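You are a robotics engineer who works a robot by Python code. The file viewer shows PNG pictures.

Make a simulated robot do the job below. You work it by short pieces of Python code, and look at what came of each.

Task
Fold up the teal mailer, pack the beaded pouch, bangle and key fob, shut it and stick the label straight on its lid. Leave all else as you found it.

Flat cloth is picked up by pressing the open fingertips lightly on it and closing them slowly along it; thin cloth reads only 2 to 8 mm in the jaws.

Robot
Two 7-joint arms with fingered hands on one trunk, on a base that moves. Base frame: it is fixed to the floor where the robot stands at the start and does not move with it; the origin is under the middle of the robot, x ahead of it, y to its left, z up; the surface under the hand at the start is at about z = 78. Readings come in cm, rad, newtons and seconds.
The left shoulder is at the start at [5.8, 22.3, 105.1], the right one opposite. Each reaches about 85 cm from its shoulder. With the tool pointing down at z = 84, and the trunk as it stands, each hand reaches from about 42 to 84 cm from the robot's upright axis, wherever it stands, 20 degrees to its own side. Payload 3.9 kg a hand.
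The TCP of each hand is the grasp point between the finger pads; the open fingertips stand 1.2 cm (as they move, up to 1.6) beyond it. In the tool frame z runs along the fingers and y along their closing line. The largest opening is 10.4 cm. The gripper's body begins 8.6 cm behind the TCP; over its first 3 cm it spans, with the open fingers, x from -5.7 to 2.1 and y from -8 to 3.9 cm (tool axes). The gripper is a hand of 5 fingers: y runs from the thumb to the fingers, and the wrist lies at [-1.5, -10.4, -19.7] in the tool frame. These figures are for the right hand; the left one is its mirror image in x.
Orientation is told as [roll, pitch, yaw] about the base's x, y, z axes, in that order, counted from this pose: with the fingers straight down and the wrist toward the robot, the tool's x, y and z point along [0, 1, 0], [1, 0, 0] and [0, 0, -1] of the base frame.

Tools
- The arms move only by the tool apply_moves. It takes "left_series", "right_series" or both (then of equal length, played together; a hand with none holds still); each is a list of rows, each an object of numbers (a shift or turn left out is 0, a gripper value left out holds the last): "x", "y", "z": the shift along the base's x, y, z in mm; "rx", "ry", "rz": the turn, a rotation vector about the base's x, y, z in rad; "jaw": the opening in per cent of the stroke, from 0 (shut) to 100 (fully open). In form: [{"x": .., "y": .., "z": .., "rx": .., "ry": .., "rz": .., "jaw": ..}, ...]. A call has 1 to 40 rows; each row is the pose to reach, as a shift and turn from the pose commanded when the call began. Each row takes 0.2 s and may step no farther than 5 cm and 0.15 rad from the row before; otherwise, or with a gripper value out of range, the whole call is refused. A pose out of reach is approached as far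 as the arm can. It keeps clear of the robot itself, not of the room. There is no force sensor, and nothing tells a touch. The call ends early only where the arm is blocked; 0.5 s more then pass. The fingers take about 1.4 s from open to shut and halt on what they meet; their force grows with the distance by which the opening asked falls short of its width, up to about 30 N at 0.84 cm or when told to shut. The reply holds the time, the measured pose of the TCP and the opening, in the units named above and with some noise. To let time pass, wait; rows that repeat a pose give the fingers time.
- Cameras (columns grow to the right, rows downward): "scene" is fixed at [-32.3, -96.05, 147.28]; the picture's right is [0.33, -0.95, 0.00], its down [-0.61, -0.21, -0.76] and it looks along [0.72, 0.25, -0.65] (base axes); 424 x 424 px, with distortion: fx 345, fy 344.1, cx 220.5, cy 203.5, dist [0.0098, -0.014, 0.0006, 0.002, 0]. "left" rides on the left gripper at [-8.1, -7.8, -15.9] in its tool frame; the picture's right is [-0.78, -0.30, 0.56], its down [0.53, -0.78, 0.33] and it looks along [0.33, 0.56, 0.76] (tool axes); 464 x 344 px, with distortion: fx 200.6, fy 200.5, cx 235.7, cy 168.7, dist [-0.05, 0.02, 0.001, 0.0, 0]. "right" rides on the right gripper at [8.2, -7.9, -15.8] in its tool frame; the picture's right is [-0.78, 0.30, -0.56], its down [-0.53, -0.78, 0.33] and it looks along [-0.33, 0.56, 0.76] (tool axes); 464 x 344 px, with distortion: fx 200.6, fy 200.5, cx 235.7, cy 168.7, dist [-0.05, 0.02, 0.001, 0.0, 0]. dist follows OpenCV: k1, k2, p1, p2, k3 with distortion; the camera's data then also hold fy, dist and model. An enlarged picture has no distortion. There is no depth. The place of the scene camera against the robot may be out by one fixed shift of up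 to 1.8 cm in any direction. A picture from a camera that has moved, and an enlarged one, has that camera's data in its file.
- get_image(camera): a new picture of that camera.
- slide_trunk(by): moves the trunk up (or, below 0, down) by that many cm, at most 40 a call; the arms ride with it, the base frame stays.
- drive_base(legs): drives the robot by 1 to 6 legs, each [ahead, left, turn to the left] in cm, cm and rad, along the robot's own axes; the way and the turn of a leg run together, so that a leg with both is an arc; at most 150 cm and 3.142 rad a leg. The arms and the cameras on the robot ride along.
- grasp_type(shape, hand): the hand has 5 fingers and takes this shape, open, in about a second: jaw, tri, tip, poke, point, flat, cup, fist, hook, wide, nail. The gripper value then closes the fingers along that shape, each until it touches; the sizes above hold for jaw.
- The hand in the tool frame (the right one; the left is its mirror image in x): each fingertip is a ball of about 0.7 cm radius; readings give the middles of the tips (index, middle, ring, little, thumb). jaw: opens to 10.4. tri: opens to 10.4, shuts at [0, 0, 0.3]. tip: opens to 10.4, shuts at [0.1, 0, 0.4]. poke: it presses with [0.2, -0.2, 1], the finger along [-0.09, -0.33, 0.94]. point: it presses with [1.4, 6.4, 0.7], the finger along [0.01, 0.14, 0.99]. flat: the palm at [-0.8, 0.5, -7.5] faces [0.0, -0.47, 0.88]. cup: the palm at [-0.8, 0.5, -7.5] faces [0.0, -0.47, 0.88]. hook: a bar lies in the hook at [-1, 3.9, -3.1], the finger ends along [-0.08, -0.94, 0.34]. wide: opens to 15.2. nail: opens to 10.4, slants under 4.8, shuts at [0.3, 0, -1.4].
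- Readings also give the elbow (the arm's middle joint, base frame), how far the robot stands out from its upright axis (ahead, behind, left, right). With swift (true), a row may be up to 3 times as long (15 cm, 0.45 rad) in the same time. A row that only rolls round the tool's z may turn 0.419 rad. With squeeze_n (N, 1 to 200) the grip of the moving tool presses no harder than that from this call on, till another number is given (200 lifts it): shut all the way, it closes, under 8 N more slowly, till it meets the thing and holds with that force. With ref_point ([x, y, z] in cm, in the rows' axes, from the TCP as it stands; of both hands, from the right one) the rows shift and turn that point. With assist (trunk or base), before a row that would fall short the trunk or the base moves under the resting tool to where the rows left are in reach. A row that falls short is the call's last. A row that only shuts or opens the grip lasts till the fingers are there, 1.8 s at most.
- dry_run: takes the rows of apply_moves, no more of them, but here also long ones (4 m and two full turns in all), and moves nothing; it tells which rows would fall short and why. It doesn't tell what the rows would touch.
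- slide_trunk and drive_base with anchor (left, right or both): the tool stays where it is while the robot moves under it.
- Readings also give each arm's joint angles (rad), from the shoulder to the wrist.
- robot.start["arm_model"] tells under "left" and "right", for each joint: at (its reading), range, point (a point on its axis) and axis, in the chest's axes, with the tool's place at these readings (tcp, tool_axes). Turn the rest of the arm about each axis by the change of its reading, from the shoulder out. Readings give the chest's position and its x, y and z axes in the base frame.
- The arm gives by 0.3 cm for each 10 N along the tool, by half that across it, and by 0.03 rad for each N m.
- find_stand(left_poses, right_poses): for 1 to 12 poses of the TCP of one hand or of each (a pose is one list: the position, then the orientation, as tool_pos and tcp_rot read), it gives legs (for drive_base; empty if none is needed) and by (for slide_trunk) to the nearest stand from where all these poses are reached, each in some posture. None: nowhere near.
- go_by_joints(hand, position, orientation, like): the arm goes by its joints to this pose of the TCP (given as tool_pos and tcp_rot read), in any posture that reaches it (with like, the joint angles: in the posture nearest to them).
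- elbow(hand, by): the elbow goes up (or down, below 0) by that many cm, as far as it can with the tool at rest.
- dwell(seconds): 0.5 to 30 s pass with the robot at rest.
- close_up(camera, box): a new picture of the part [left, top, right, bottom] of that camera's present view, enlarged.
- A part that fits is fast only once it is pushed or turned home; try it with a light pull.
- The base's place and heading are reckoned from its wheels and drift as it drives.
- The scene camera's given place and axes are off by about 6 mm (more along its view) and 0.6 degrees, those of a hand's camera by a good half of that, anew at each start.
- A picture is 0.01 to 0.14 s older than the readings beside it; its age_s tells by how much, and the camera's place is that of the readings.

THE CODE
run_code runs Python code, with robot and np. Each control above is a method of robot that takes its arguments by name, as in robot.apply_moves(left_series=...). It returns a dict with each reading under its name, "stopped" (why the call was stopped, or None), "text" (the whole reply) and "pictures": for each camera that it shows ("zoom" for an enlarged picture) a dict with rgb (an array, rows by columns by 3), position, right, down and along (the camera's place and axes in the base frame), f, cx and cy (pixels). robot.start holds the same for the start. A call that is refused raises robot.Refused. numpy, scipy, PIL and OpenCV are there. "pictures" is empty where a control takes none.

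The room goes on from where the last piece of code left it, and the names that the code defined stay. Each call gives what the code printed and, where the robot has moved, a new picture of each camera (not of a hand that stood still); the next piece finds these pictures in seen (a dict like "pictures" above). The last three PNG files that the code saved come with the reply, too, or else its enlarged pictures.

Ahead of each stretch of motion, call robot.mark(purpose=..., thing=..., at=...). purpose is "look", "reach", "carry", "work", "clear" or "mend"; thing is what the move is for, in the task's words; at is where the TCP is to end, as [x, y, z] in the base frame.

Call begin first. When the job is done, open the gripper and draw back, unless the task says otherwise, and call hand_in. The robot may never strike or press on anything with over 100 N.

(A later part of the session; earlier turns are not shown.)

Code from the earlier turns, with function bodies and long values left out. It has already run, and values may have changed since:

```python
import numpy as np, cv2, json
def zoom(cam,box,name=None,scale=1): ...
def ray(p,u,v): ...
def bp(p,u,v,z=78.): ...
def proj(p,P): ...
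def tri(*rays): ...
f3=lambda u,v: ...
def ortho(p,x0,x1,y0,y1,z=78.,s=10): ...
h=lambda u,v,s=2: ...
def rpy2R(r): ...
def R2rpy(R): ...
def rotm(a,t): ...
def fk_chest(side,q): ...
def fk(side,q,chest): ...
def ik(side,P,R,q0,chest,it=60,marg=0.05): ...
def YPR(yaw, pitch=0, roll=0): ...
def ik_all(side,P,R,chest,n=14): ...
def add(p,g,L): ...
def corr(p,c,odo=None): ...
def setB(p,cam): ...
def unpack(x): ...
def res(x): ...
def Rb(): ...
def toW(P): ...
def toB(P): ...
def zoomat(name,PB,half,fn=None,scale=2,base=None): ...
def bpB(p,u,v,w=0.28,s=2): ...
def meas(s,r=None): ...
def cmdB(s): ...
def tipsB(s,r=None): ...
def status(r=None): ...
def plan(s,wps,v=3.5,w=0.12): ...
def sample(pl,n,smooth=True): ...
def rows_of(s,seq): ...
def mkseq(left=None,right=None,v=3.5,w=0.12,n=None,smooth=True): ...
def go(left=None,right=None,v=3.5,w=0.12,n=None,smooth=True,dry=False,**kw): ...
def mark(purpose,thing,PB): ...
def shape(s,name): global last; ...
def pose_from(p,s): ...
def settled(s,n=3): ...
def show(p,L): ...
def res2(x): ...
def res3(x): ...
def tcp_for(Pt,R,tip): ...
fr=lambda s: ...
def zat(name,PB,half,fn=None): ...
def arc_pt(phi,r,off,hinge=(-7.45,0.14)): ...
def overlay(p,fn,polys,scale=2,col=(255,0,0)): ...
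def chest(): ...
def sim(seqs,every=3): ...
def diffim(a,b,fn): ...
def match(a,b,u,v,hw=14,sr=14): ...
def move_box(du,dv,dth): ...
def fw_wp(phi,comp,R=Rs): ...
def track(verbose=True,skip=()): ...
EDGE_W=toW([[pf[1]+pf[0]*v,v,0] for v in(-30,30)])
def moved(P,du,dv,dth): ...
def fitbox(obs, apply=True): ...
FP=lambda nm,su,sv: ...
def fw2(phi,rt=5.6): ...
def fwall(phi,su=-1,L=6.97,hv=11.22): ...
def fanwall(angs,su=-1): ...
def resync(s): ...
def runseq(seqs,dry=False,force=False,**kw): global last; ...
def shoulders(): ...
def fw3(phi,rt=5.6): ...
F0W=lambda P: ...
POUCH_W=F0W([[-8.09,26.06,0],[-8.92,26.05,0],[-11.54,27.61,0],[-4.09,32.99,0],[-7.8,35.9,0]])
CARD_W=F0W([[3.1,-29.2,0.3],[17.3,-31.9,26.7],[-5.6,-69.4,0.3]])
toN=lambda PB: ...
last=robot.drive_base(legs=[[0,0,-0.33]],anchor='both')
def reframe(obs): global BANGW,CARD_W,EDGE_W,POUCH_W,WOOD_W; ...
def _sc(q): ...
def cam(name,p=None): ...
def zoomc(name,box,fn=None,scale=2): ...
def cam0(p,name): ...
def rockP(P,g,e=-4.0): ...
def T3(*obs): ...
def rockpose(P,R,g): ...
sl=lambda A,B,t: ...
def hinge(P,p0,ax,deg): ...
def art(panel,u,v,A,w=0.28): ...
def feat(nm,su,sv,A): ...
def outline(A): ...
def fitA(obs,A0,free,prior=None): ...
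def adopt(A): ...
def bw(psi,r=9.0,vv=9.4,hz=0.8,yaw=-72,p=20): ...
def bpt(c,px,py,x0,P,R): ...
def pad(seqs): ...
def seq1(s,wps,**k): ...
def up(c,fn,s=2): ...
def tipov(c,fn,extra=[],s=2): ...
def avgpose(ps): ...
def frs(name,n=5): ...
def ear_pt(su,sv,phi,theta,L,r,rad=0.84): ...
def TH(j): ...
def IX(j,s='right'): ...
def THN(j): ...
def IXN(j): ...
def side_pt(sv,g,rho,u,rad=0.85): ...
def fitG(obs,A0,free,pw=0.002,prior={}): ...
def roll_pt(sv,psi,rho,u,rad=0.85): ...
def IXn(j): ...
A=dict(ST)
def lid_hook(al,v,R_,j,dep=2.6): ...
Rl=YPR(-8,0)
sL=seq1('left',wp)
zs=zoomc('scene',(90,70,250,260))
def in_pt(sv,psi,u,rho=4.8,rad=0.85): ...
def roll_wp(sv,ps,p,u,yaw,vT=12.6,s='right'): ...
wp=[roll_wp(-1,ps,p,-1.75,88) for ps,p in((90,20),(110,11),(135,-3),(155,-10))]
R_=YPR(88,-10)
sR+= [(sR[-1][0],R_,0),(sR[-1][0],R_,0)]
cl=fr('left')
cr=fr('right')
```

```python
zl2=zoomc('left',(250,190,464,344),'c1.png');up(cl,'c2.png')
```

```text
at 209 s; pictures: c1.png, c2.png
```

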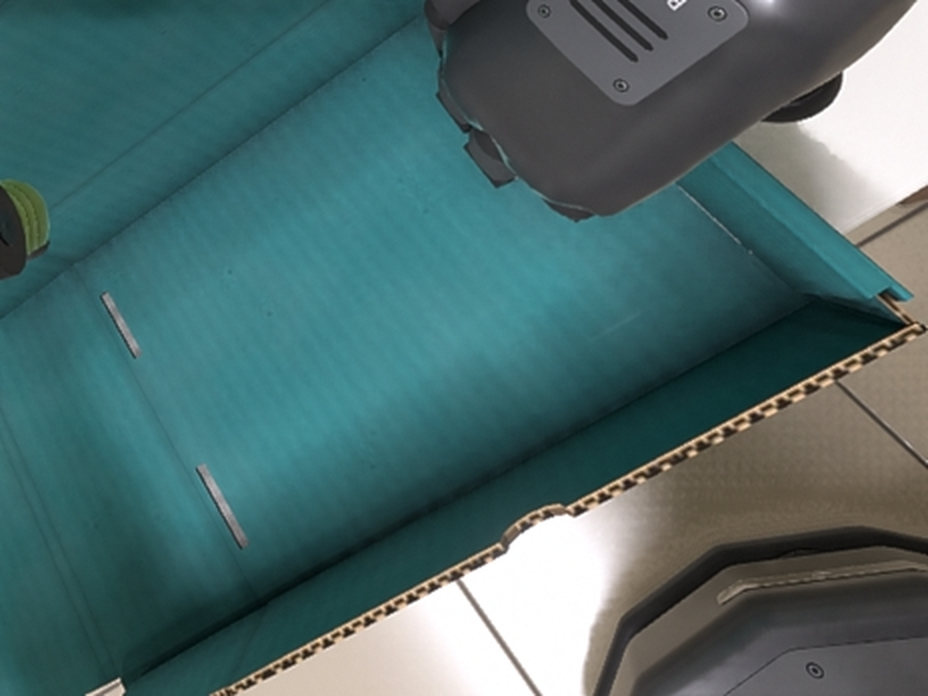

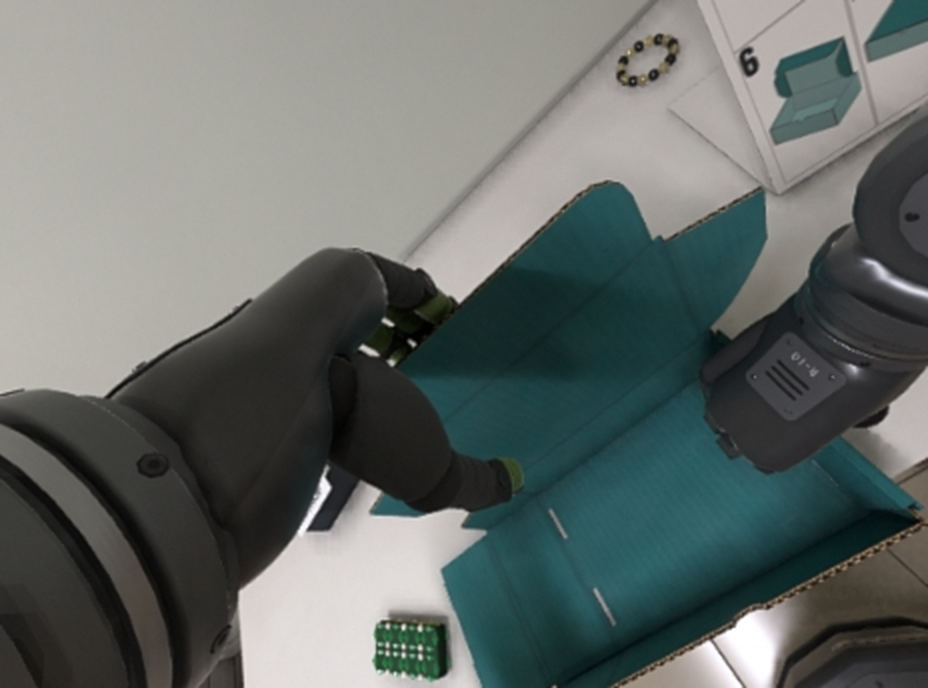

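```python
ob=[(zl2,'base',5.41,10.86,.28,104,293),(zl2,'base',2.38,10.86,.28,137,357),(zl2,'base',-2.38,10.86,.28,201,466),(zl2,'base',-5.41,10.86,.28,243,547),(zl2,'front',-14.41,-11.22,.14,922,327),(zl2,'front',-14.41,-1.13,.14,566,513),(zl2,'front',-14.41,1.13,.14,505,545),
 (zl2,'outer',-7.48,-18.6,0,914,299),(zl2,'base',7.28,11.4,.28,77,263),(zl2,'base',-7.28,11.4,.28,261,603),(zl2,'base',-7.28,-11.06,.28,812,296)]
B1=fitG(ob,A,['x','y','z','yaw','front','oR'])
def inbox(A,P):
    R=rotm([0,0,1],np.radians(A.get('yaw',0)));return (R.T@(np.array(P)-[A.get('x',0),A.get('y',0),A.get('z',0)])).round(2)
for px,py in((680,186),(750,252),(790,289)): print(inbox(B1,bpB(zl2,px,py,0.28+B1['z'])))
overlay(zl2,'c1.png',outline(B1))
```

```text
{'x': -0.26, 'y': 0.25, 'z': -0.04, 'yaw': 0.28, 'front': 84.4, 'oR': 90.3} res [0.02 0.07 0.06 0.09 0.08 0.11 0.11 0.12 0.07 0.06 0.18]
[ -2.77 -10.72   0.28]
[ -5.37 -10.7    0.28]
[ -6.72 -10.7    0.28]
at 209 s; pictures: c1.png
```

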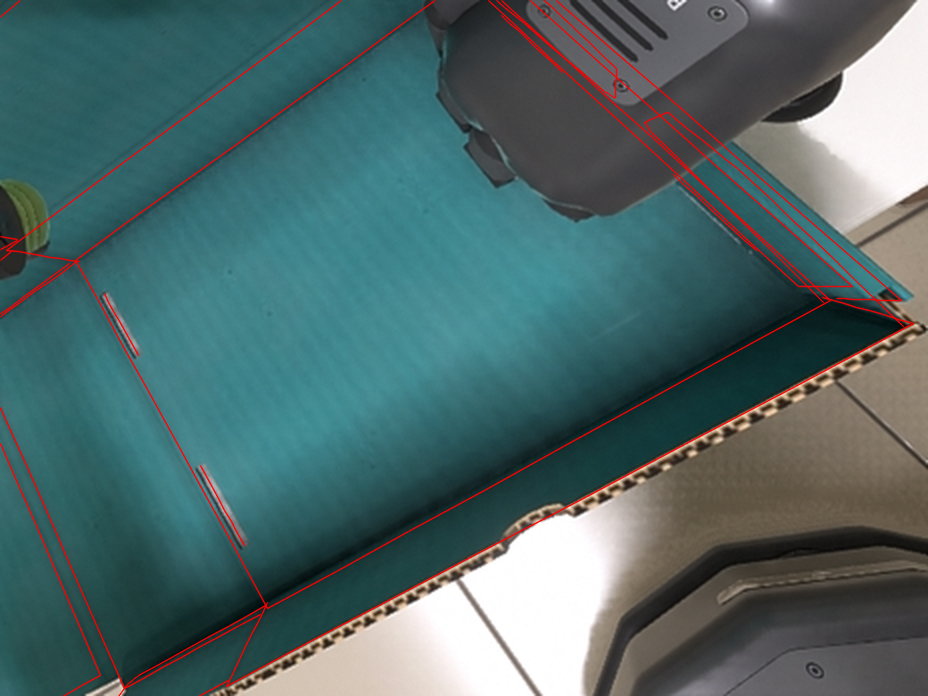

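```python
A.update(x=-0.24,y=0.25,yaw=0.28,front=85,back=86,oR=90,sR=90,iR=90,feR=90,beR=90);adopt(A);ST=A
print('edge',toB(EDGE_W).round(2),'pouch',toB(POUCH_W).round(1),'card',toB(CARD_W).round(1),shoulders())
dx,dy,dth=-2.3,-5.5,3.0
Rz=rotm([0,0,1],np.radians(dth));toNew=lambda P:(Rz.T@(np.atleast_2d(P)-[dx,dy,0]).T).T
E=toNew(toB(EDGE_W));print(E.round(2),np.interp([-11,24.5],E[:,1],E[:,0]))
P0,R0c,_=cmdB('right');P1=P0+[0,0,0.55]
sR=seq1('right',[(P1,R0c,0,0.4),(Rz@P1+[dx,dy,0],Rz@R0c,0,1.3)])
Pl,Rl0,_=cmdB('left')
Re=Rz@YPR(-20,0,-20);Ppre=Rz@tcp_for((-9.8,17.3,9.0),YPR(-20,0,-20),TH(55))+[dx,dy,0]
sL=seq1('left',[(Pl+[0.6,0.3,4.2],Rl0,60,2.0),(Pl+[-5,8,4.0],YPR(-14,3,-6),60,3.5),(Ppre+[-1,6,9],Re,55,3.5)])
sq=pad({'right':sR,'left':sL});sim(sq);runseq(sq,dry=True)
```

```text
edge [[ -6.18 -28.67   0.  ]
 [ -6.85  31.42   0.  ]] pouch [[ 2.1 28.4  0. ]
 [ 1.3 28.3  0. ]
 [-1.4 29.7  0. ]
 [ 5.7 35.5  0. ]
 [ 1.9 38.2  0. ]] card [[ 16.1 -26.3   0.3]
 [ 30.4 -28.2  26.7]
 [  9.5 -66.8   0.3]] {'left': array([-42.29,  22.39,  35.26]), 'right': array([-53.66, -20.75,  35.39])}
[[ -5.09 -22.93   0.  ]
 [ -2.61  37.11   0.  ]] [-4.6  -3.13]
right 0 tcp [ -1.1 -11.2   3.2] elbow [-23. -32.  39.] wrist [  0. -18.  24.] q [ 1.8  0.1 -2.2  1.2 -0.6  0.8  1.9] err 0.0
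right 3 tcp [ -1.5 -12.5   3.5] elbow [-23. -33.  39.] wrist [ -0. -19.  25.] q [ 1.8  0.2 -2.2  1.2 -0.6  0.8  1.9] err 0.0
right 6 tcp [ -2.8 -16.8   3.5] elbow [-25. -36.  39.] wrist [ -1. -24.  25.] q [ 1.8  0.3 -2.2  1.2 -0.6  0.9  1.8] err 0.0
right 9 tcp [ -2.8 -16.8   3.5] elbow [-25. -36.  39.] wrist [ -1. -24.  25.] q [ 1.8  0.3 -2.2  1.2 -0.6  0.9  1.8] err 0.0
right 10 tcp [ -2.8 -16.8   3.5] elbow [-25. -36.  39.] wrist [ -1. -24.  25.] q [ 1.8  0.3 -2.2  1.2 -0.6  0.9  1.8] err 0.0
left 0 tcp [ 6.5  1.9 27.2] elbow [-11.  27.  27.] wrist [-4.  5. 47.] q [ 1.3  0.4 -0.7  1.7  0.7 -1.9  0.8] err 0.0
left 3 tcp [ 4.8  5.3 29.9] elbow [-11.  30.  27.] wrist [-5. 10. 49.] q [ 1.3  0.5 -0.6  1.8  0.8 -2.   0.8] err 0.0
left 6 tcp [-2.3 12.6 28.3] elbow [-16.  38.  23.] wrist [-12.  20.  47.] q [ 1.   0.8 -0.3  2.2  1.  -2.   0.9] err 0.0
left 9 tcp [-9.3 16.1 20. ] elbow [-28.  45.  17.] wrist [-17.  26.  38.] q [ 0.4  0.9  0.1  2.4  1.2 -1.7  0.8] err 0.0
left 10 tcp [-10.5  16.3  18.2] elbow [-30.  45.  15.] wrist [-18.  27.  36.] q [ 0.3  0.9  0.2  2.5  1.2 -1.7  0.8] err 0.0
DRY 11 every row is in reach
at 209 s; pictures: scene
```

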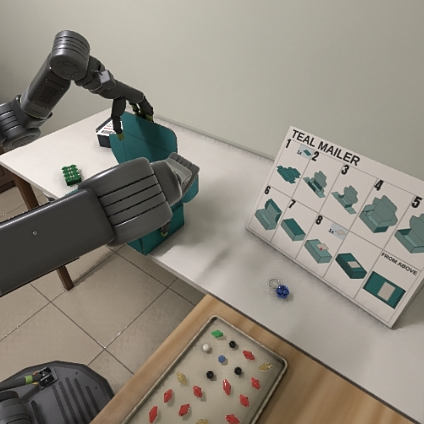

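```python
sL=seq1('left',[(Pl+[0.6,0.3,4.2],Rl0,60,2.0),(Pl+[-3.5,8,3.2],YPR(-14,3,-6),60,3.5),((-5.5,15.5,15),Re,55,3.5)])
sR=[cmdB('right')]*2+sR
sq=pad({'right':sR,'left':sL})
mark('carry','teal mailer (left flap over the table edge)',sR[-1][0])
runseq(sq);status()
move_box(dx,dy,np.radians(dth))
cl=fr('left');cr=fr('right');zs=zoomc('scene',(60,110,240,320))
for n_,c in(('left',cl),('right',cr),('scene',zs)): overlay(c,f'o_{n_}.png',outline(ST)+[toB(EDGE_W)])
```

```text
t 212.5 stopped None
left jaw tcpB [-5.57 15.66 15.15] meas-cmd [-0.07  0.16  0.15] rot [-0.002, -0.004, 0.001] open 5.72 elbowB [-30.  52.  31.] q [ 0.64  1.4  -0.6   2.29  1.18 -0.97  0.96]
   tips tool [[-0.67, 3.56, 0.42], [1.16, 3.62, 0.45], [2.81, 3.7, 0.0], [4.31, 3.83, -1.23], [0.04, -3.67, 0.32]] 
   tipsB [[-2.39, 13.88, 15.0], [-1.83, 15.49, 14.35], [-1.25, 17.1, 14.21], [-0.6, 18.81, 14.85], [-9.1, 16.66, 14.83]]
right jaw tcpB [ -2.65 -16.8    3.51] meas-cmd [ 0.12 -0.01  0.06] rot [0.001, 0.001, 0.0] open 1.24 elbowB [-25. -37.  38.] q [ 1.74  0.3  -2.12  1.23 -0.78  0.92  1.86]
   tips tool [[0.65, 1.2, 0.22], [-0.98, 1.23, 0.25], [-2.71, 1.33, -0.12], [-4.29, 1.11, -1.19], [0.1, -0.74, 0.12]] 
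   tipsB [[-3.32, -15.66, 3.09], [-1.69, -15.62, 3.05], [0.04, -15.43, 3.4], [1.62, -15.44, 4.49], [-2.74, -17.55, 3.52]]
at 213 s; pictures: scene, right, left, o_left.png, o_right.png, o_scene.png
```

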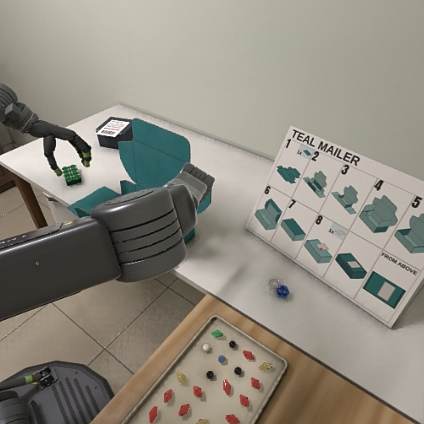

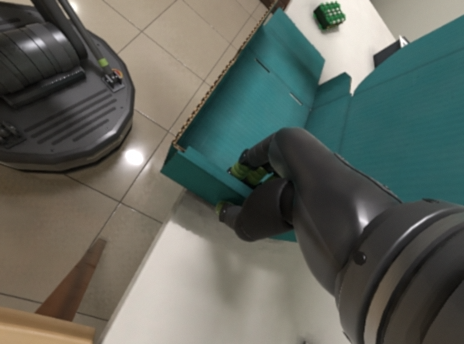

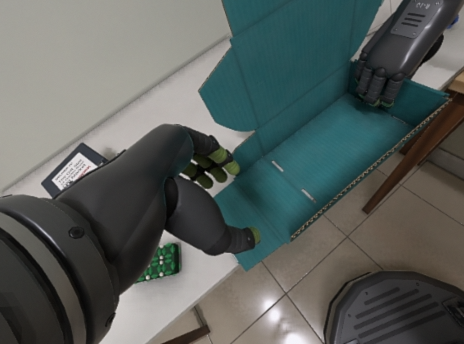

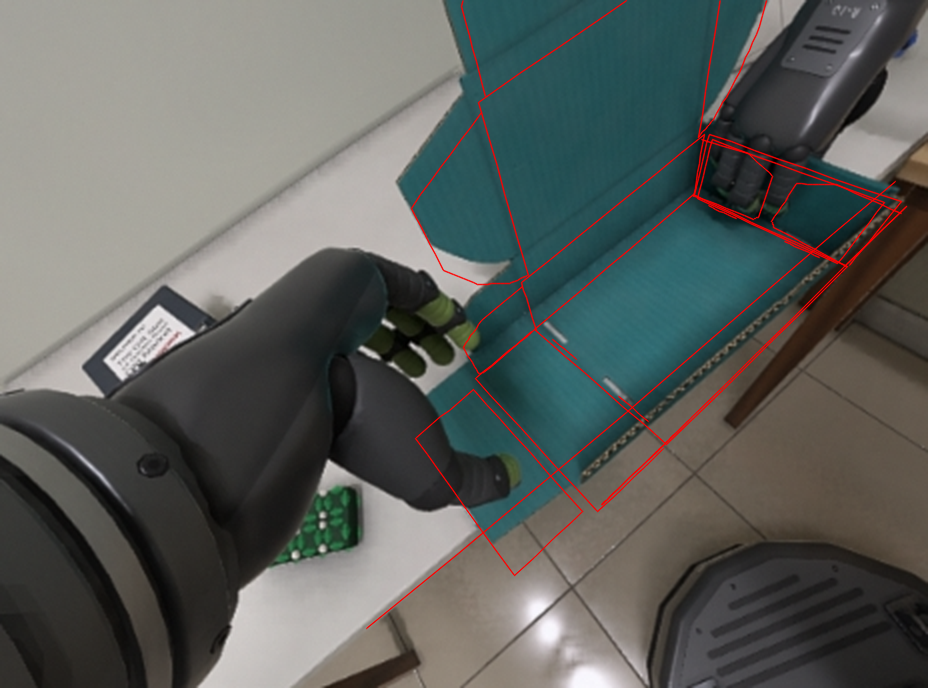

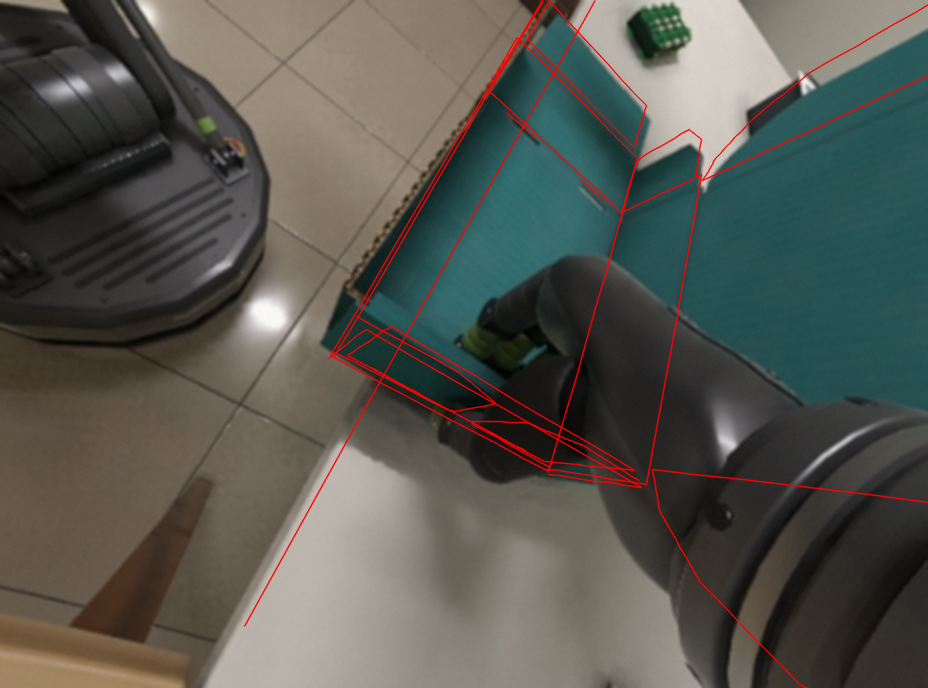

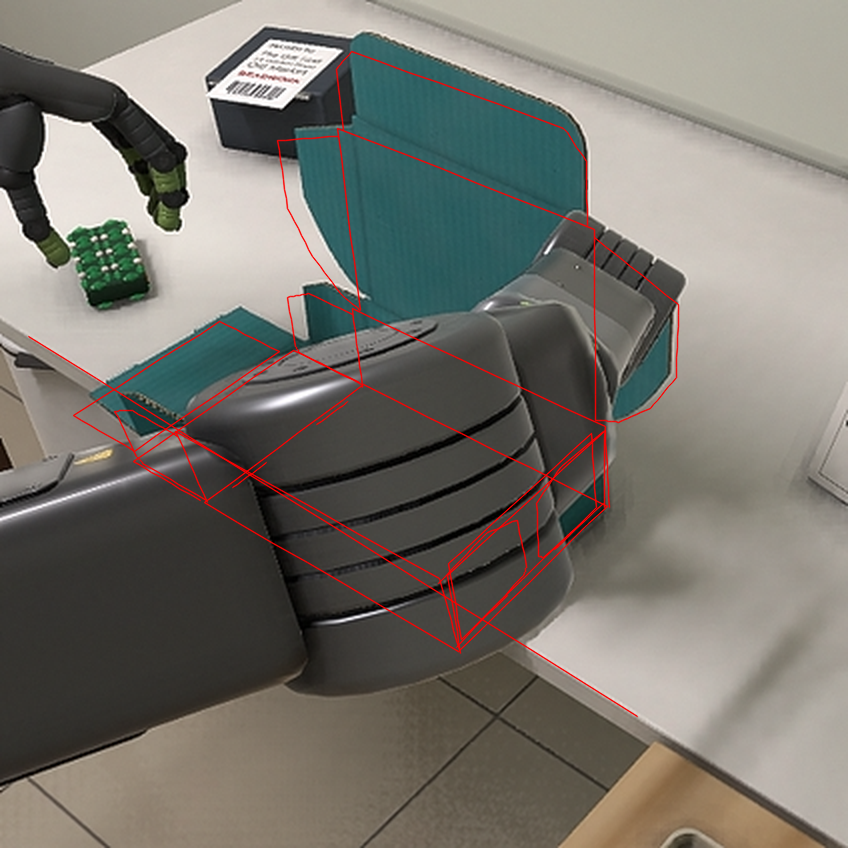

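```python
ob=[(cl,'base',5.41,10.86,.28,545,324),(cl,'base',2.38,10.86,.28,566,343),(cl,'base',-2.38,10.86,.28,606,379),(cl,'base',-5.41,10.86,.28,629,399),(cl,'inner',-6.76,26.09,.28,492,541),(cl,'dust',25.95,16.53,.28,397,181),(cl,'lid',28.78,10.43,.28,460,79),(cl,'fear',-12.63,18.11,.14,581,478),(cl,'front',-14.41,-11.22,.14,898,194),(cl,'base',7.28,-10.7,.28,696,185),
 (zs,'inner',6.76,26.09,.28,240,306),(zs,'dust',25.95,16.53,.28,296,129),(zs,'inner',-6.76,26.09,.28,90,395)]
B1=fitG(ob,ST,['x','y','yaw','front','back']);B2=fitG(ob,ST,['x','y','z','roll','yaw','front','back'])
for px,py in((300,673),(400,592),(478,531)): print('edge',inbox(B1,bpB(cl,px,py,0)))
for px,py in((0,322),(85,378),(530,648),(640,718)): print('edge s',inbox(B1,bpB(zs,px,py,0)))
print([inbox(B1,e) for e in toB(EDGE_W)])
```

```text
{'x': 1.23, 'y': -0.35, 'yaw': -2.85, 'front': 84.43, 'back': 83.8} res [0.08 0.08 0.17 0.5  0.23 0.12 0.26 0.21 0.71 0.72 0.79 1.37 0.91]
{'x': 0.95, 'y': -0.17, 'z': 0.87, 'roll': -0.84, 'yaw': -2.51, 'front': 88.8, 'back': 86.0} res [0.08 0.06 0.09 0.57 0.67 0.22 0.16 0.21 0.14 0.47 0.19 0.41 0.3 ]
edge [-5.22 42.97  0.  ]
edge [-5.21 33.85  0.  ]
edge [-5.32 26.49  0.  ]
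edge s [-5.98 40.58  0.  ]
edge s [-6.09 29.3   0.  ]
edge s [ -5.22 -14.52   0.  ]
edge s [ -5.23 -23.09   0.  ]
[array([ -5.19, -22.87,   0.  ]), array([-5.7 , 37.22,  0.  ])]
at 213 s; pictures: none, as the robot has not moved
```

```python
P0,R0c,_=cmdB('right');Rz=rotm([0,0,1],np.radians(5.2))
sR=seq1('right',[(P0+[-0.7,0,-0.15],Rz@R0c,0,0.4)],w=0.03)
mark('carry','teal mailer (left flap over the table edge)',sR[-1][0])
runseq({'right':sR});status()
cl=fr('left');cr=fr('right');zs=zoomc('scene',(60,110,240,320))
B=dict(B1);B.update(x=B1['x']-0.7-11.2*np.radians(5),yaw=B1['yaw']+5,front=86,back=85)
for n_,c in(('left',cl),('scene',zs)): overlay(c,f'o_{n_}.png',outline(B)+[toB(EDGE_W)])
```

```text
t 213.8 stopped None
left jaw tcpB [-2.15 21.29 15.15] meas-cmd [-0.05  0.15  0.15] rot [-0.002, -0.003, 0.001] open 5.72 elbowB [-24.  59.  31.] q [ 0.64  1.4  -0.6   2.29  1.18 -0.97  0.96]
   tips tool [[-0.67, 3.56, 0.42], [1.16, 3.62, 0.45], [2.81, 3.7, 0.0], [4.31, 3.83, -1.23], [0.04, -3.67, 0.32]] 
   tipsB [[0.93, 19.34, 15.0], [1.57, 20.93, 14.35], [2.23, 22.5, 14.21], [2.98, 24.18, 14.85], [-5.62, 22.47, 14.83]]
right jaw tcpB [ -1.62 -11.36   3.35] meas-cmd [ 0.15 -0.11  0.05] rot [0.002, 0.004, -0.001] open 1.21 elbowB [-25. -30.  38.] q [ 1.72  0.3  -2.11  1.23 -0.78  0.96  1.78]
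   tips tool [[0.65, 1.2, 0.22], [-0.99, 1.12, 0.18], [-2.71, 1.33, -0.12], [-4.29, 1.11, -1.19], [0.25, -0.76, 0.08]] 
   tipsB [[-2.33, -10.24, 2.93], [-0.69, -10.23, 2.98], [1.02, -9.89, 3.23], [2.6, -9.84, 4.32], [-1.83, -12.13, 3.41]]
at 214 s; pictures: scene, right, o_left.png, o_scene.png
```

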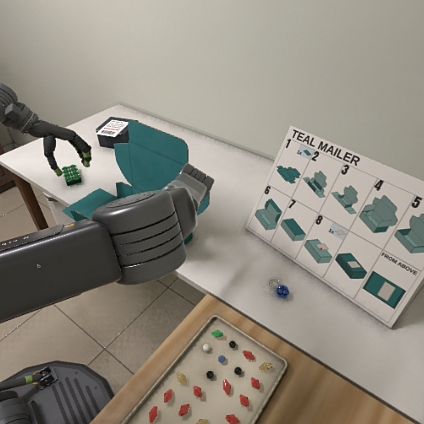

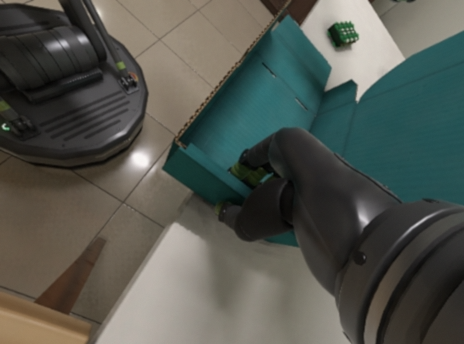

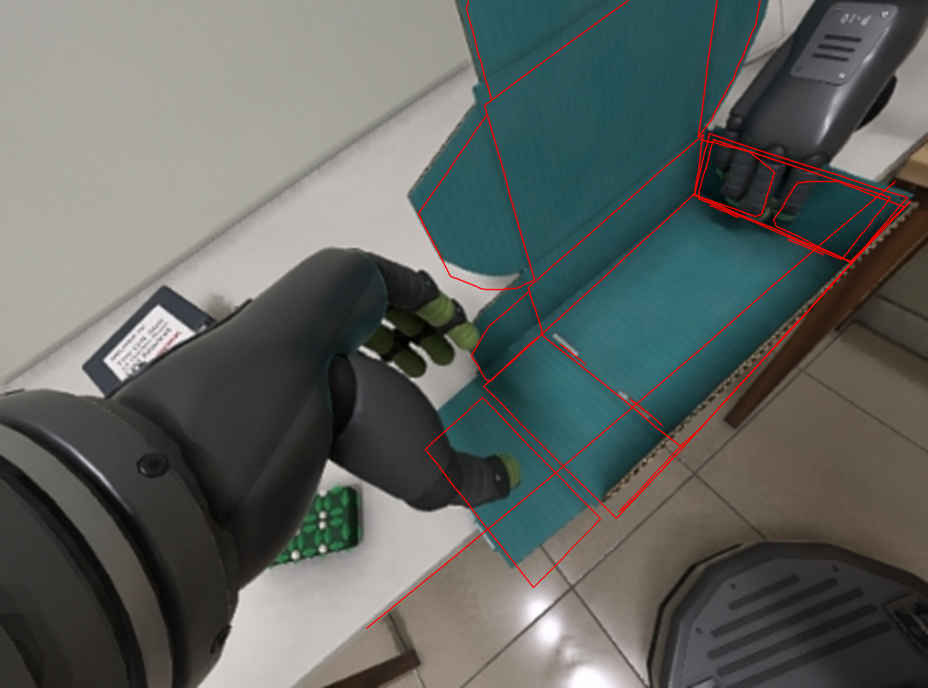

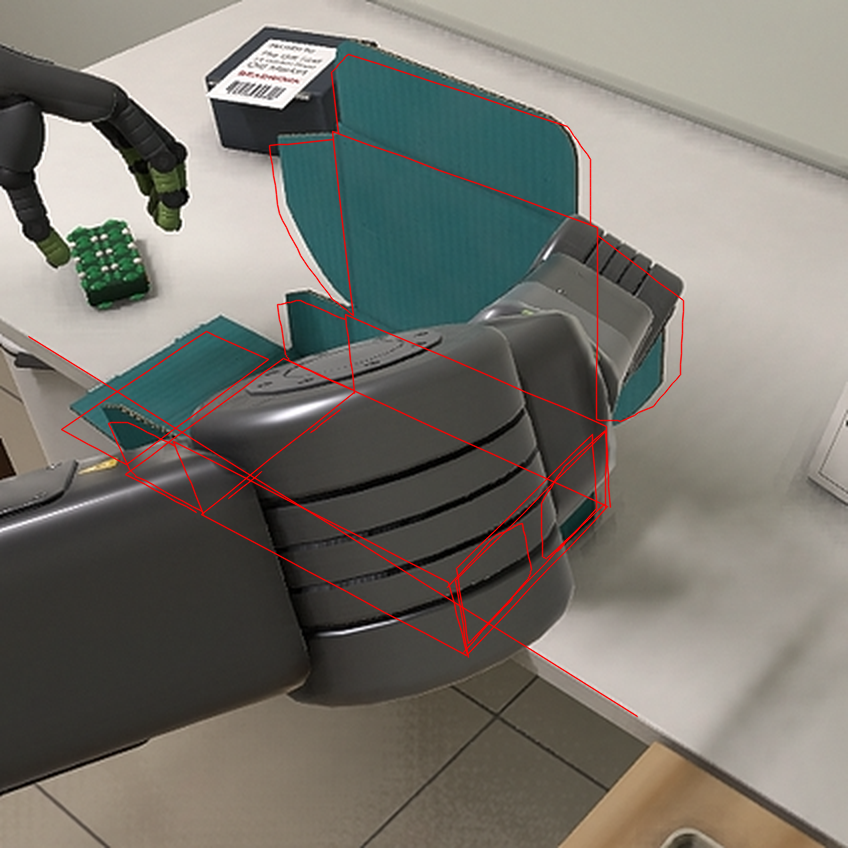

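```python
P0,R0c,_=cmdB('right')
mark('clear','teal mailer: right side wall',P0+[0,0.3,1])
runseq({'right':[(P0,R0c,10),(P0,R0c,20),(P0+[0,0.3,0.5],R0c,34),(P0+[0,0.5,1.0],R0c,42)]},squeeze_n=200);status()
cl=fr('left');cr=fr('right');zs=zoomc('scene',(60,110,240,320))
zl=zoomc('left',(330,50,464,150),'c1.png');up(cl,'c2.png');up(cr,'c3.png')
```

```text
t 215.7 stopped None
left jaw tcpB [-2.16 21.31 15.14] meas-cmd [-0.06  0.17  0.14] rot [-0.003, -0.003, 0.005] open 5.72 elbowB [-24.  59.  31.] q [ 0.64  1.4  -0.6   2.29  1.18 -0.97  0.96]
   tips tool [[-0.67, 3.56, 0.42], [1.16, 3.62, 0.45], [2.81, 3.7, 0.0], [4.31, 3.83, -1.23], [0.04, -3.67, 0.32]] 
   tipsB [[0.93, 19.38, 14.99], [1.57, 20.96, 14.34], [2.22, 22.54, 14.19], [2.96, 24.22, 14.83], [-5.63, 22.48, 14.82]]
right jaw tcpB [ -1.61 -10.73   4.42] meas-cmd [0.15 0.01 0.12] rot [0.0, 0.006, -0.001] open 4.11 elbowB [-25. -30.  38.] q [ 1.74  0.3  -2.1   1.24 -0.78  0.97  1.8 ]
   tips tool [[0.54, 2.72, 0.36], [-1.04, 2.84, 0.3], [-2.83, 2.88, -0.05], [-4.32, 3.04, -1.14], [0.01, -2.94, 0.31]] 
   tipsB [[-2.29, -8.15, 3.6], [-0.72, -7.94, 3.63], [1.07, -7.75, 3.96], [2.54, -7.33, 5.0], [-1.48, -13.68, 4.63]]
at 216 s; pictures: scene, right, c1.png, c2.png, c3.png
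```

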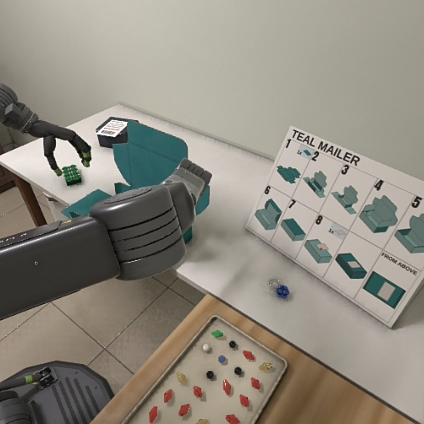

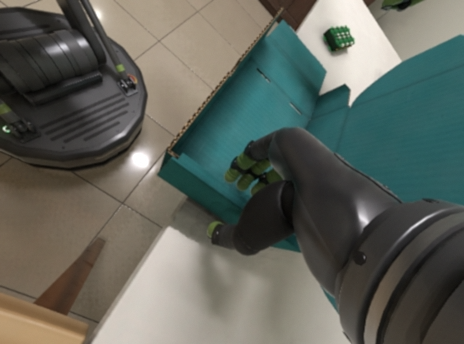

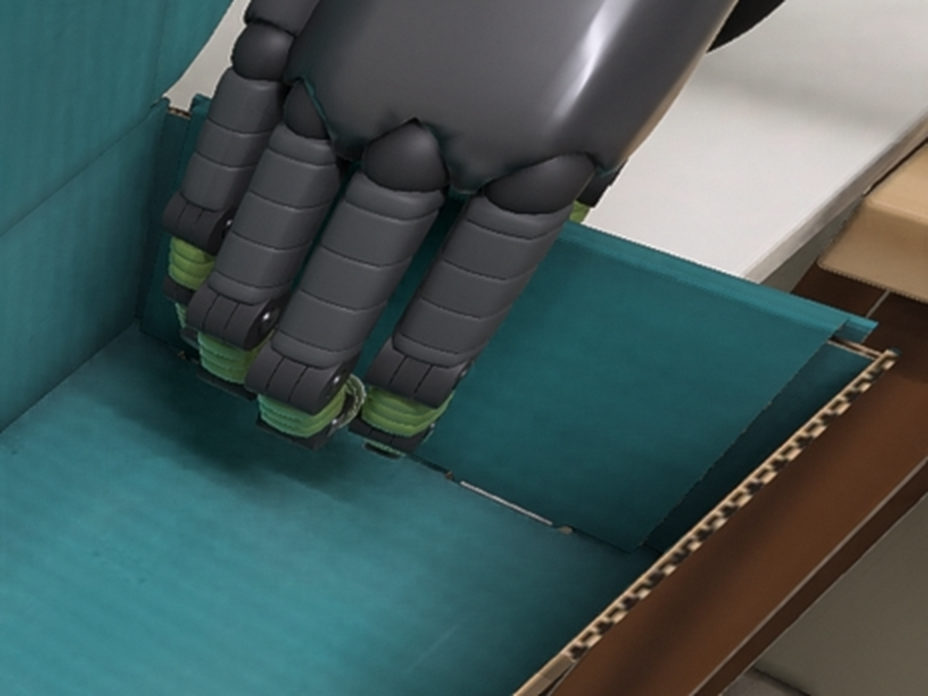

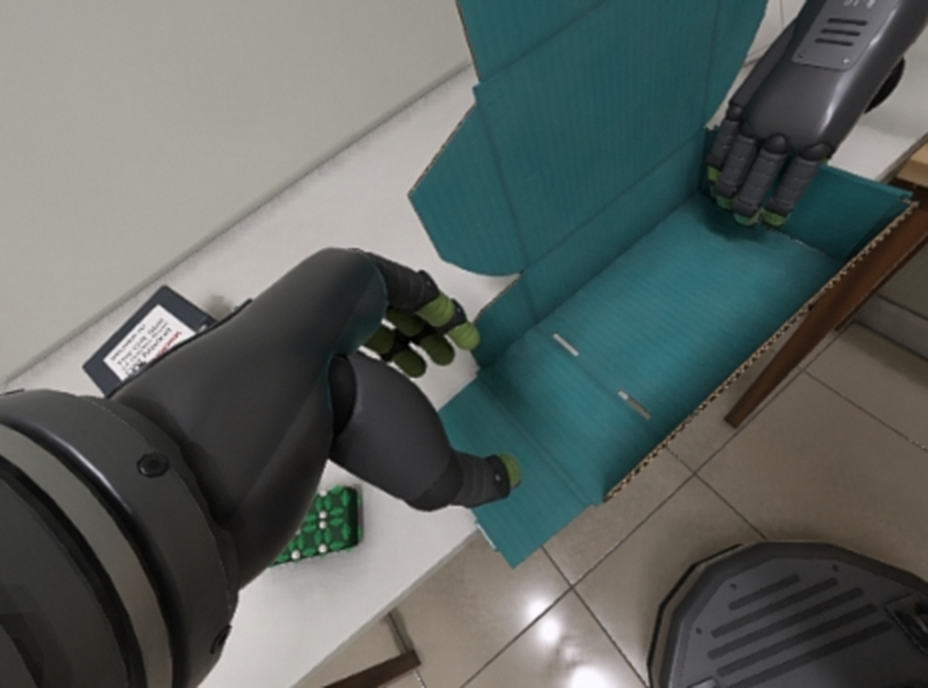

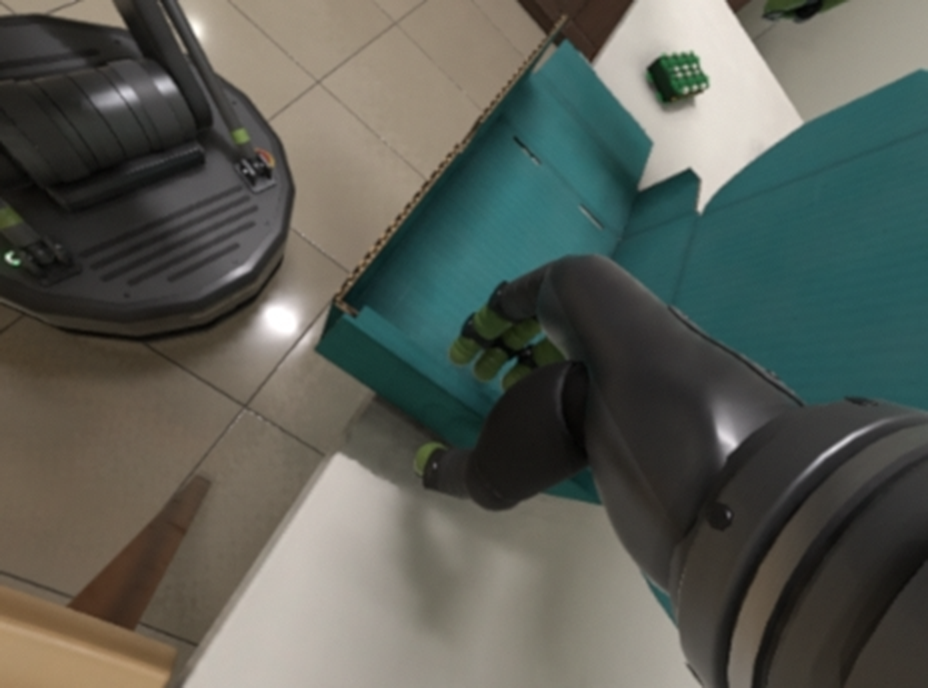

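```python
obL=[(cl,'base',5.41,10.86,.28,555,335),(cl,'base',2.38,10.86,.28,577,355),(cl,'base',-2.38,10.86,.28,620,393),(cl,'base',-5.41,10.86,.28,649,418),(cl,'inner',-6.76,26.09,.28,512,568),(cl,'dust',25.95,16.53,.28,408,197),(cl,'lid',28.78,10.43,.28,473,87),(cl,'fear',-12.63,18.11,.14,606,497),(zl,'front',-14.41,-11.22,.14,890,355),(zl,'base',7.28,-11.06,.28,138,320),(zl,'base',-5.41,-10.72,.28,572,533),(zl,'base',-2.38,-10.72,.28,447,476)]
obR=[(cr,'base',5.41,10.86,.28,602,227),(cr,'base',2.38,10.86,.28,580,206),(cr,'base',-2.38,10.86,.28,540,164),(cr,'base',-5.41,10.86,.28,514,138),(cr,'inner',-6.76,26.09,.28,566,39),(cr,'inner',6.76,26.09,.28,653,143),(cr,'outer',-7.48,-11.7,0,316,349),(cr,'front',-14.41,-11.22,.14,336,300),(cr,'outer',-7.48,-18.6,0,338,317),(cr,'bear',12.63,18.11,.28,690,169)]
B1=fitG(obL,B,['x','y','z','yaw','front','back']);B2=fitG(obR,B,['x','y','z','yaw','front','back','oR']);B3=fitG(obL+obR,B,['x','y','yaw','front','back'])
```

```text
{'x': -0.47, 'y': -0.28, 'z': -0.04, 'yaw': -2.49, 'front': 84.24, 'back': 81.98} res [0.16 0.23 0.09 0.24 0.28 0.29 0.22 0.05 0.02 0.14 0.17 0.11]
{'x': -1.23, 'y': 0.48, 'z': -0.57, 'yaw': -1.22, 'front': 85.2, 'back': 83.4, 'oR': 89.5} res [0.13 0.14 0.03 0.11 0.1  0.03 0.17 0.08 0.09 0.01]
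{'x': -0.94, 'y': 0.06, 'yaw': -1.63, 'front': 86.3, 'back': 81.95} res [0.66 0.76 0.7  0.84 0.84 0.24 0.59 0.63 0.08 0.2  0.17 0.18 0.64 0.5  0.51 0.41 0.54 0.64 0.34 0.26 0.28 0.76]
at 216 s; pictures: none, as the robot has not moved
```

```python
P0,R0c,_=cmdB('right');print(P0)
Rp=YPR(88,3)
wp=[(P0+[0.2,0,4.8],YPR(91,-5),50,2.0),(tcp_for((-1.4,-11.2,9.4),Rp,IX(100)),Rp,100,2.2),(tcp_for((-1.4,-11.2,8.2),Rp,IX(100)),Rp,100,0.9),(tcp_for((-1.4,-11.2,7.3),Rp,IX(100)),Rp,100,0.5)]
sR=seq1('right',wp)
mark('work','teal mailer: press right roll home',sR[-1][0])
runseq({'right':sR});status()
zl=zoomc('left',(330,50,464,150),'c1.png');cr=fr('right');up(cr,'c3.png')
```

```text
[ -1.76 -10.74   4.3 ]
t 218.4 stopped None
left jaw tcpB [-2.18 21.19 15.19] meas-cmd [-0.08  0.05  0.19] rot [-0.004, -0.002, 0.002] open 5.72 elbowB [-24.  59.  31.] q [ 0.64  1.4  -0.6   2.29  1.18 -0.97  0.96]
   tips tool [[-0.67, 3.56, 0.42], [1.16, 3.62, 0.45], [2.81, 3.7, 0.0], [4.31, 3.83, -1.23], [0.04, -3.67, 0.32]] 
   tipsB [[0.91, 19.25, 15.04], [1.55, 20.83, 14.38], [2.2, 22.41, 14.24], [2.95, 24.09, 14.87], [-5.65, 22.37, 14.87]]
right jaw tcpB [ -0.98 -17.23   8.  ] meas-cmd [ 0.03 -0.1   0.64] rot [0.02, -0.011, -0.008] open 9.74 elbowB [-28. -35.  36.] q [ 1.67  0.5  -1.95  1.13 -0.62  1.12  1.59]
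   tips tool [[0.63, 5.89, 0.32], [-1.01, 5.9, 0.29], [-2.78, 6.0, 0.06], [-4.32, 5.66, -1.97], [-0.06, -5.91, 0.15]] 
   tipsB [[-1.36, -11.31, 8.11], [0.28, -11.38, 8.16], [2.05, -11.37, 8.41], [3.55, -11.92, 10.42], [-1.17, -23.11, 7.42]]
at 219 s; pictures: scene, right, c1.png, c3.png
```

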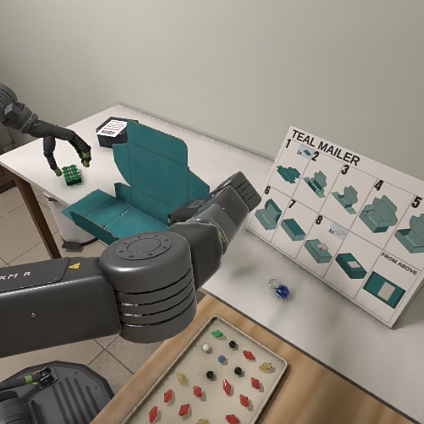

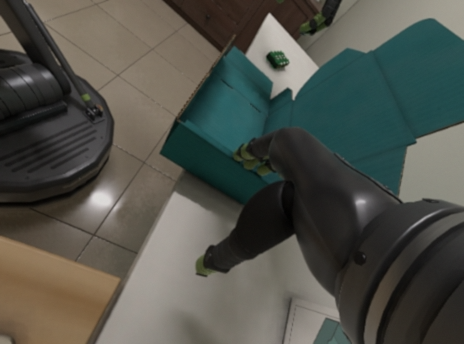

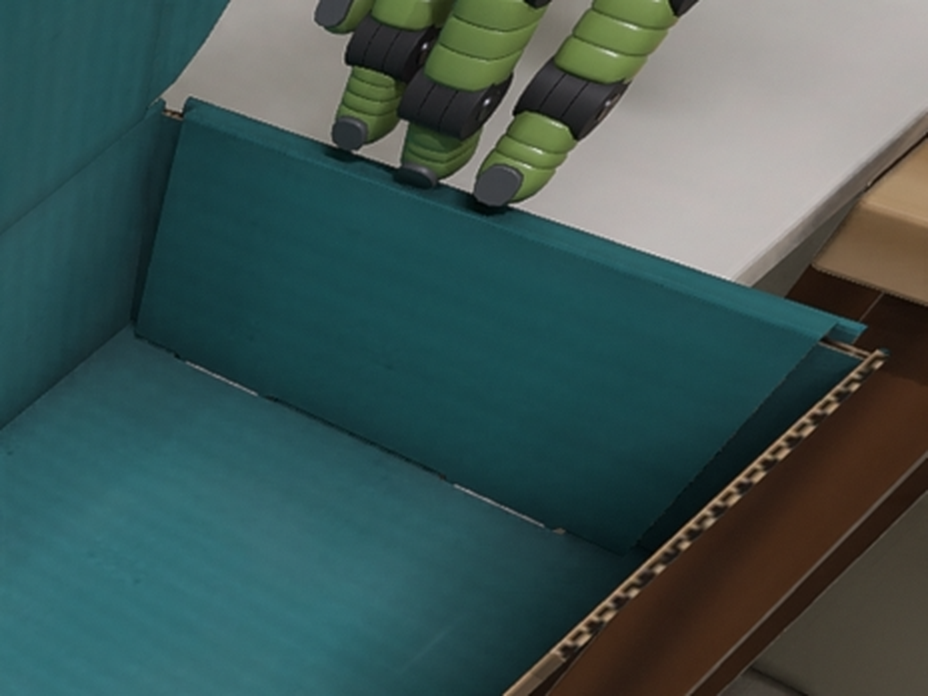

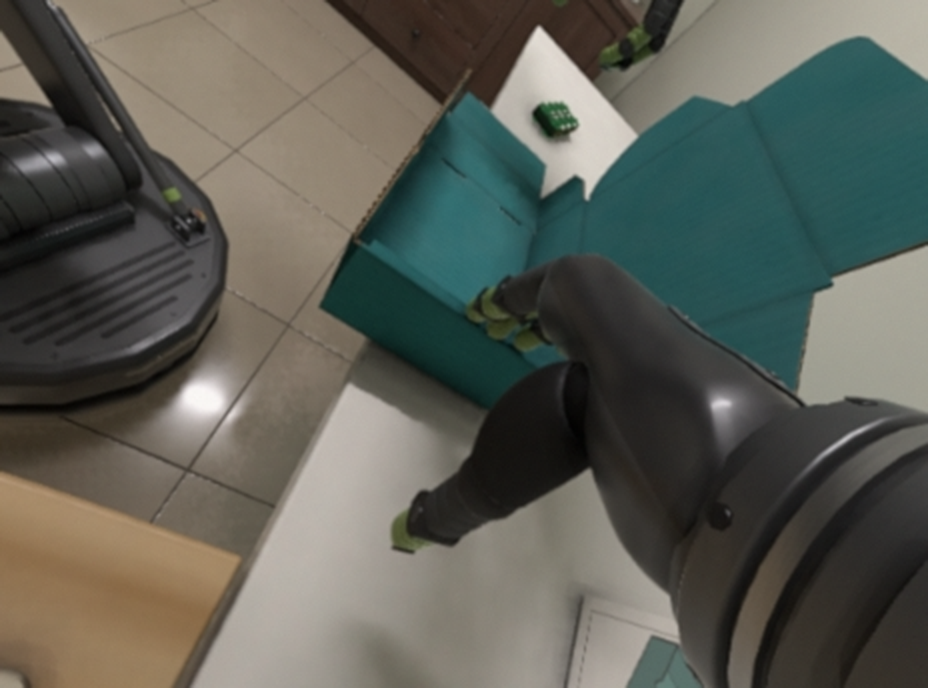

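```python
B.update(x=-0.7,y=-0.1,yaw=-2.0,front=85,back=82.5,z=0);adopt(B);ST=B
P0,R0c,_=cmdB('right');RH2=YPR(25,2)
sR=seq1('right',[(P0+[0,0,2.2],R0c,100,1.2),((-3.8,-11,10),YPR(56,2),100,2.5),((-5.7,-5.4,8.6),RH2,100,2.5),((-5.4,-5.2,3),RH2,100,2.2),((-4.95,-5.2,1.4),RH2,100,1.0),((-4.95,-5.2,0.4),RH2,100,0.6),((-4.6,-5.2,0.15),RH2,100,0.4)],w=0.13)
Re=YPR(-20,0,-20);j=45
sL=seq1('left',[(tcp_for((-10.0,19.5,9.5),Re,TH(55)),Re,55,1.2),(tcp_for((-9.9,17.4,3.5),Re,TH(j)),Re,j,1.0)])
sL=[cmdB('left')]*max(0,len(sR)-len(sL))+sL
sq=pad({'right':sR,'left':sL});sim(sq)
mark('reach','teal mailer: left front ear',sL[-1][0])
runseq(sq);status()
cl=fr('left');cr=fr('right');zs=zoomc('scene',(60,110,240,320))
for n_,c in(('left',cl),('right',cr),('scene',zs)): overlay(c,f'o_{n_}.png',outline(ST)+[toB(EDGE_W)])
```

```text
right 0 tcp [  0.3 -17.    8.1] elbow [-26. -36.  36.] wrist [  2. -28.  27.] q [ 1.7  0.5 -2.   1.1 -0.6  1.1  1.6] err 0.0
right 3 tcp [ -0.6 -15.8   9.8] elbow [-28. -38.  39.] wrist [ -1. -27.  29.] q [ 1.8  0.6 -2.   1.3 -0.7  0.9  1.9] err 0.0
right 6 tcp [ -3.8 -11.1  10. ] elbow [-29. -37.  45.] wrist [ -9. -21.  29.] q [ 2.   0.5 -2.3  1.7 -0.8  0.4  2.5] err 0.0
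right 9 tcp [-5.4 -6.4  9.3] elbow [-27. -30.  51.] wrist [-10. -16.  29.] q [ 2.2  0.3 -2.6  1.8 -0.8  0.1  3. ] err 1.9
right 12 tcp [-5.6 -5.2  5.1] elbow [-24. -30.  47.] wrist [ -9. -16.  25.] q [ 2.1  0.3 -2.6  1.7 -0.7  0.   3. ] err 3.4
right 15 tcp [-5.  -5.2  1.2] elbow [-23. -29.  43.] wrist [ -8. -17.  20.] q [ 1.9  0.3 -2.6  1.7 -0.8 -0.   3. ] err 3.4
right 18 tcp [-4.6 -5.2  0.2] elbow [-23. -29.  42.] wrist [ -8. -17.  19.] q [ 1.9  0.2 -2.6  1.6 -0.8 -0.   3. ] err 3.4
left 0 tcp [-2.1 21.2 15. ] elbow [-25.  58.  30.] wrist [-10.  32.  33.] q [ 0.6  1.4 -0.6  2.3  1.2 -1.   1. ] err 0.0
left 3 tcp [-2.1 21.2 15. ] elbow [-25.  58.  30.] wrist [-10.  32.  33.] q [ 0.6  1.4 -0.6  2.3  1.2 -1.   1. ] err 0.0
left 6 tcp [-3.6 20.4 13.8] elbow [-25.  58.  30.] wrist [-11.  31.  32.] q [ 0.6  1.4 -0.6  2.3  1.1 -1.   1. ] err 0.0
left 9 tcp [-5.9 19.1 11.4] elbow [-25.  58.  29.] wrist [-13.  30.  29.] q [ 0.5  1.4 -0.7  2.4  1.  -1.   1.1] err 0.0
left 12 tcp [-6.6 18.   8.8] elbow [-25.  57.  27.] wrist [-14.  29.  27.] q [ 0.5  1.3 -0.7  2.4  0.8 -1.   1.1] err 0.0
left 15 tcp [-6.9 17.   6.1] elbow [-25.  56.  25.] wrist [-14.  28.  24.] q [ 0.5  1.2 -0.7  2.4  0.7 -0.9  1.1] err 0.0
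left 18 tcp [-6.9 16.4  3.7] elbow [-25.  56.  23.] wrist [-14.  28.  22.] q [ 0.4  1.2 -0.8  2.3  0.7 -0.9  1.2] err 0.0
t 225.4 stopped None
left jaw tcpB [-6.86 16.36  3.85] meas-cmd [ 0.06 -0.05  0.12] rot [-0.004, -0.003, 0.005] open 4.72 elbowB [-25.  55.  24.] q [ 0.42  1.19 -0.76  2.33  0.66 -0.92  1.16]
   tips tool [[-0.55, 3.2, 0.43], [1.11, 3.1, 0.44], [2.85, 3.15, -0.07], [4.23, 3.26, -1.19], [0.02, -3.09, 0.27]] 
   tipsB [[-4.07, 14.65, 3.65], [-3.64, 16.15, 3.07], [-2.98, 17.84, 2.95], [-2.31, 19.38, 3.53], [-9.79, 17.33, 3.58]]
right jaw tcpB [-4.54 -5.11  0.71] meas-cmd [0.06 0.09 0.56] rot [0.003, -0.028, -0.0] open 9.33 elbowB [-40. -17.   5.] q [ 0.36  0.   -0.43  1.9  -2.86  1.46  2.96]
   tips tool [[0.63, 5.89, 0.32], [-1.09, 6.42, 0.33], [-2.78, 6.0, 0.06], [-4.32, 5.66, -1.97], [0.01, -5.6, 0.16]] 
   tipsB [[0.54, -2.05, 0.75], [1.75, -3.39, 0.79], [2.07, -5.1, 1.05], [2.29, -6.68, 3.07], [-9.6, -7.47, 0.21]]
at 226 s; pictures: scene, right, left, o_left.png, o_right.png, o_scene.png
```

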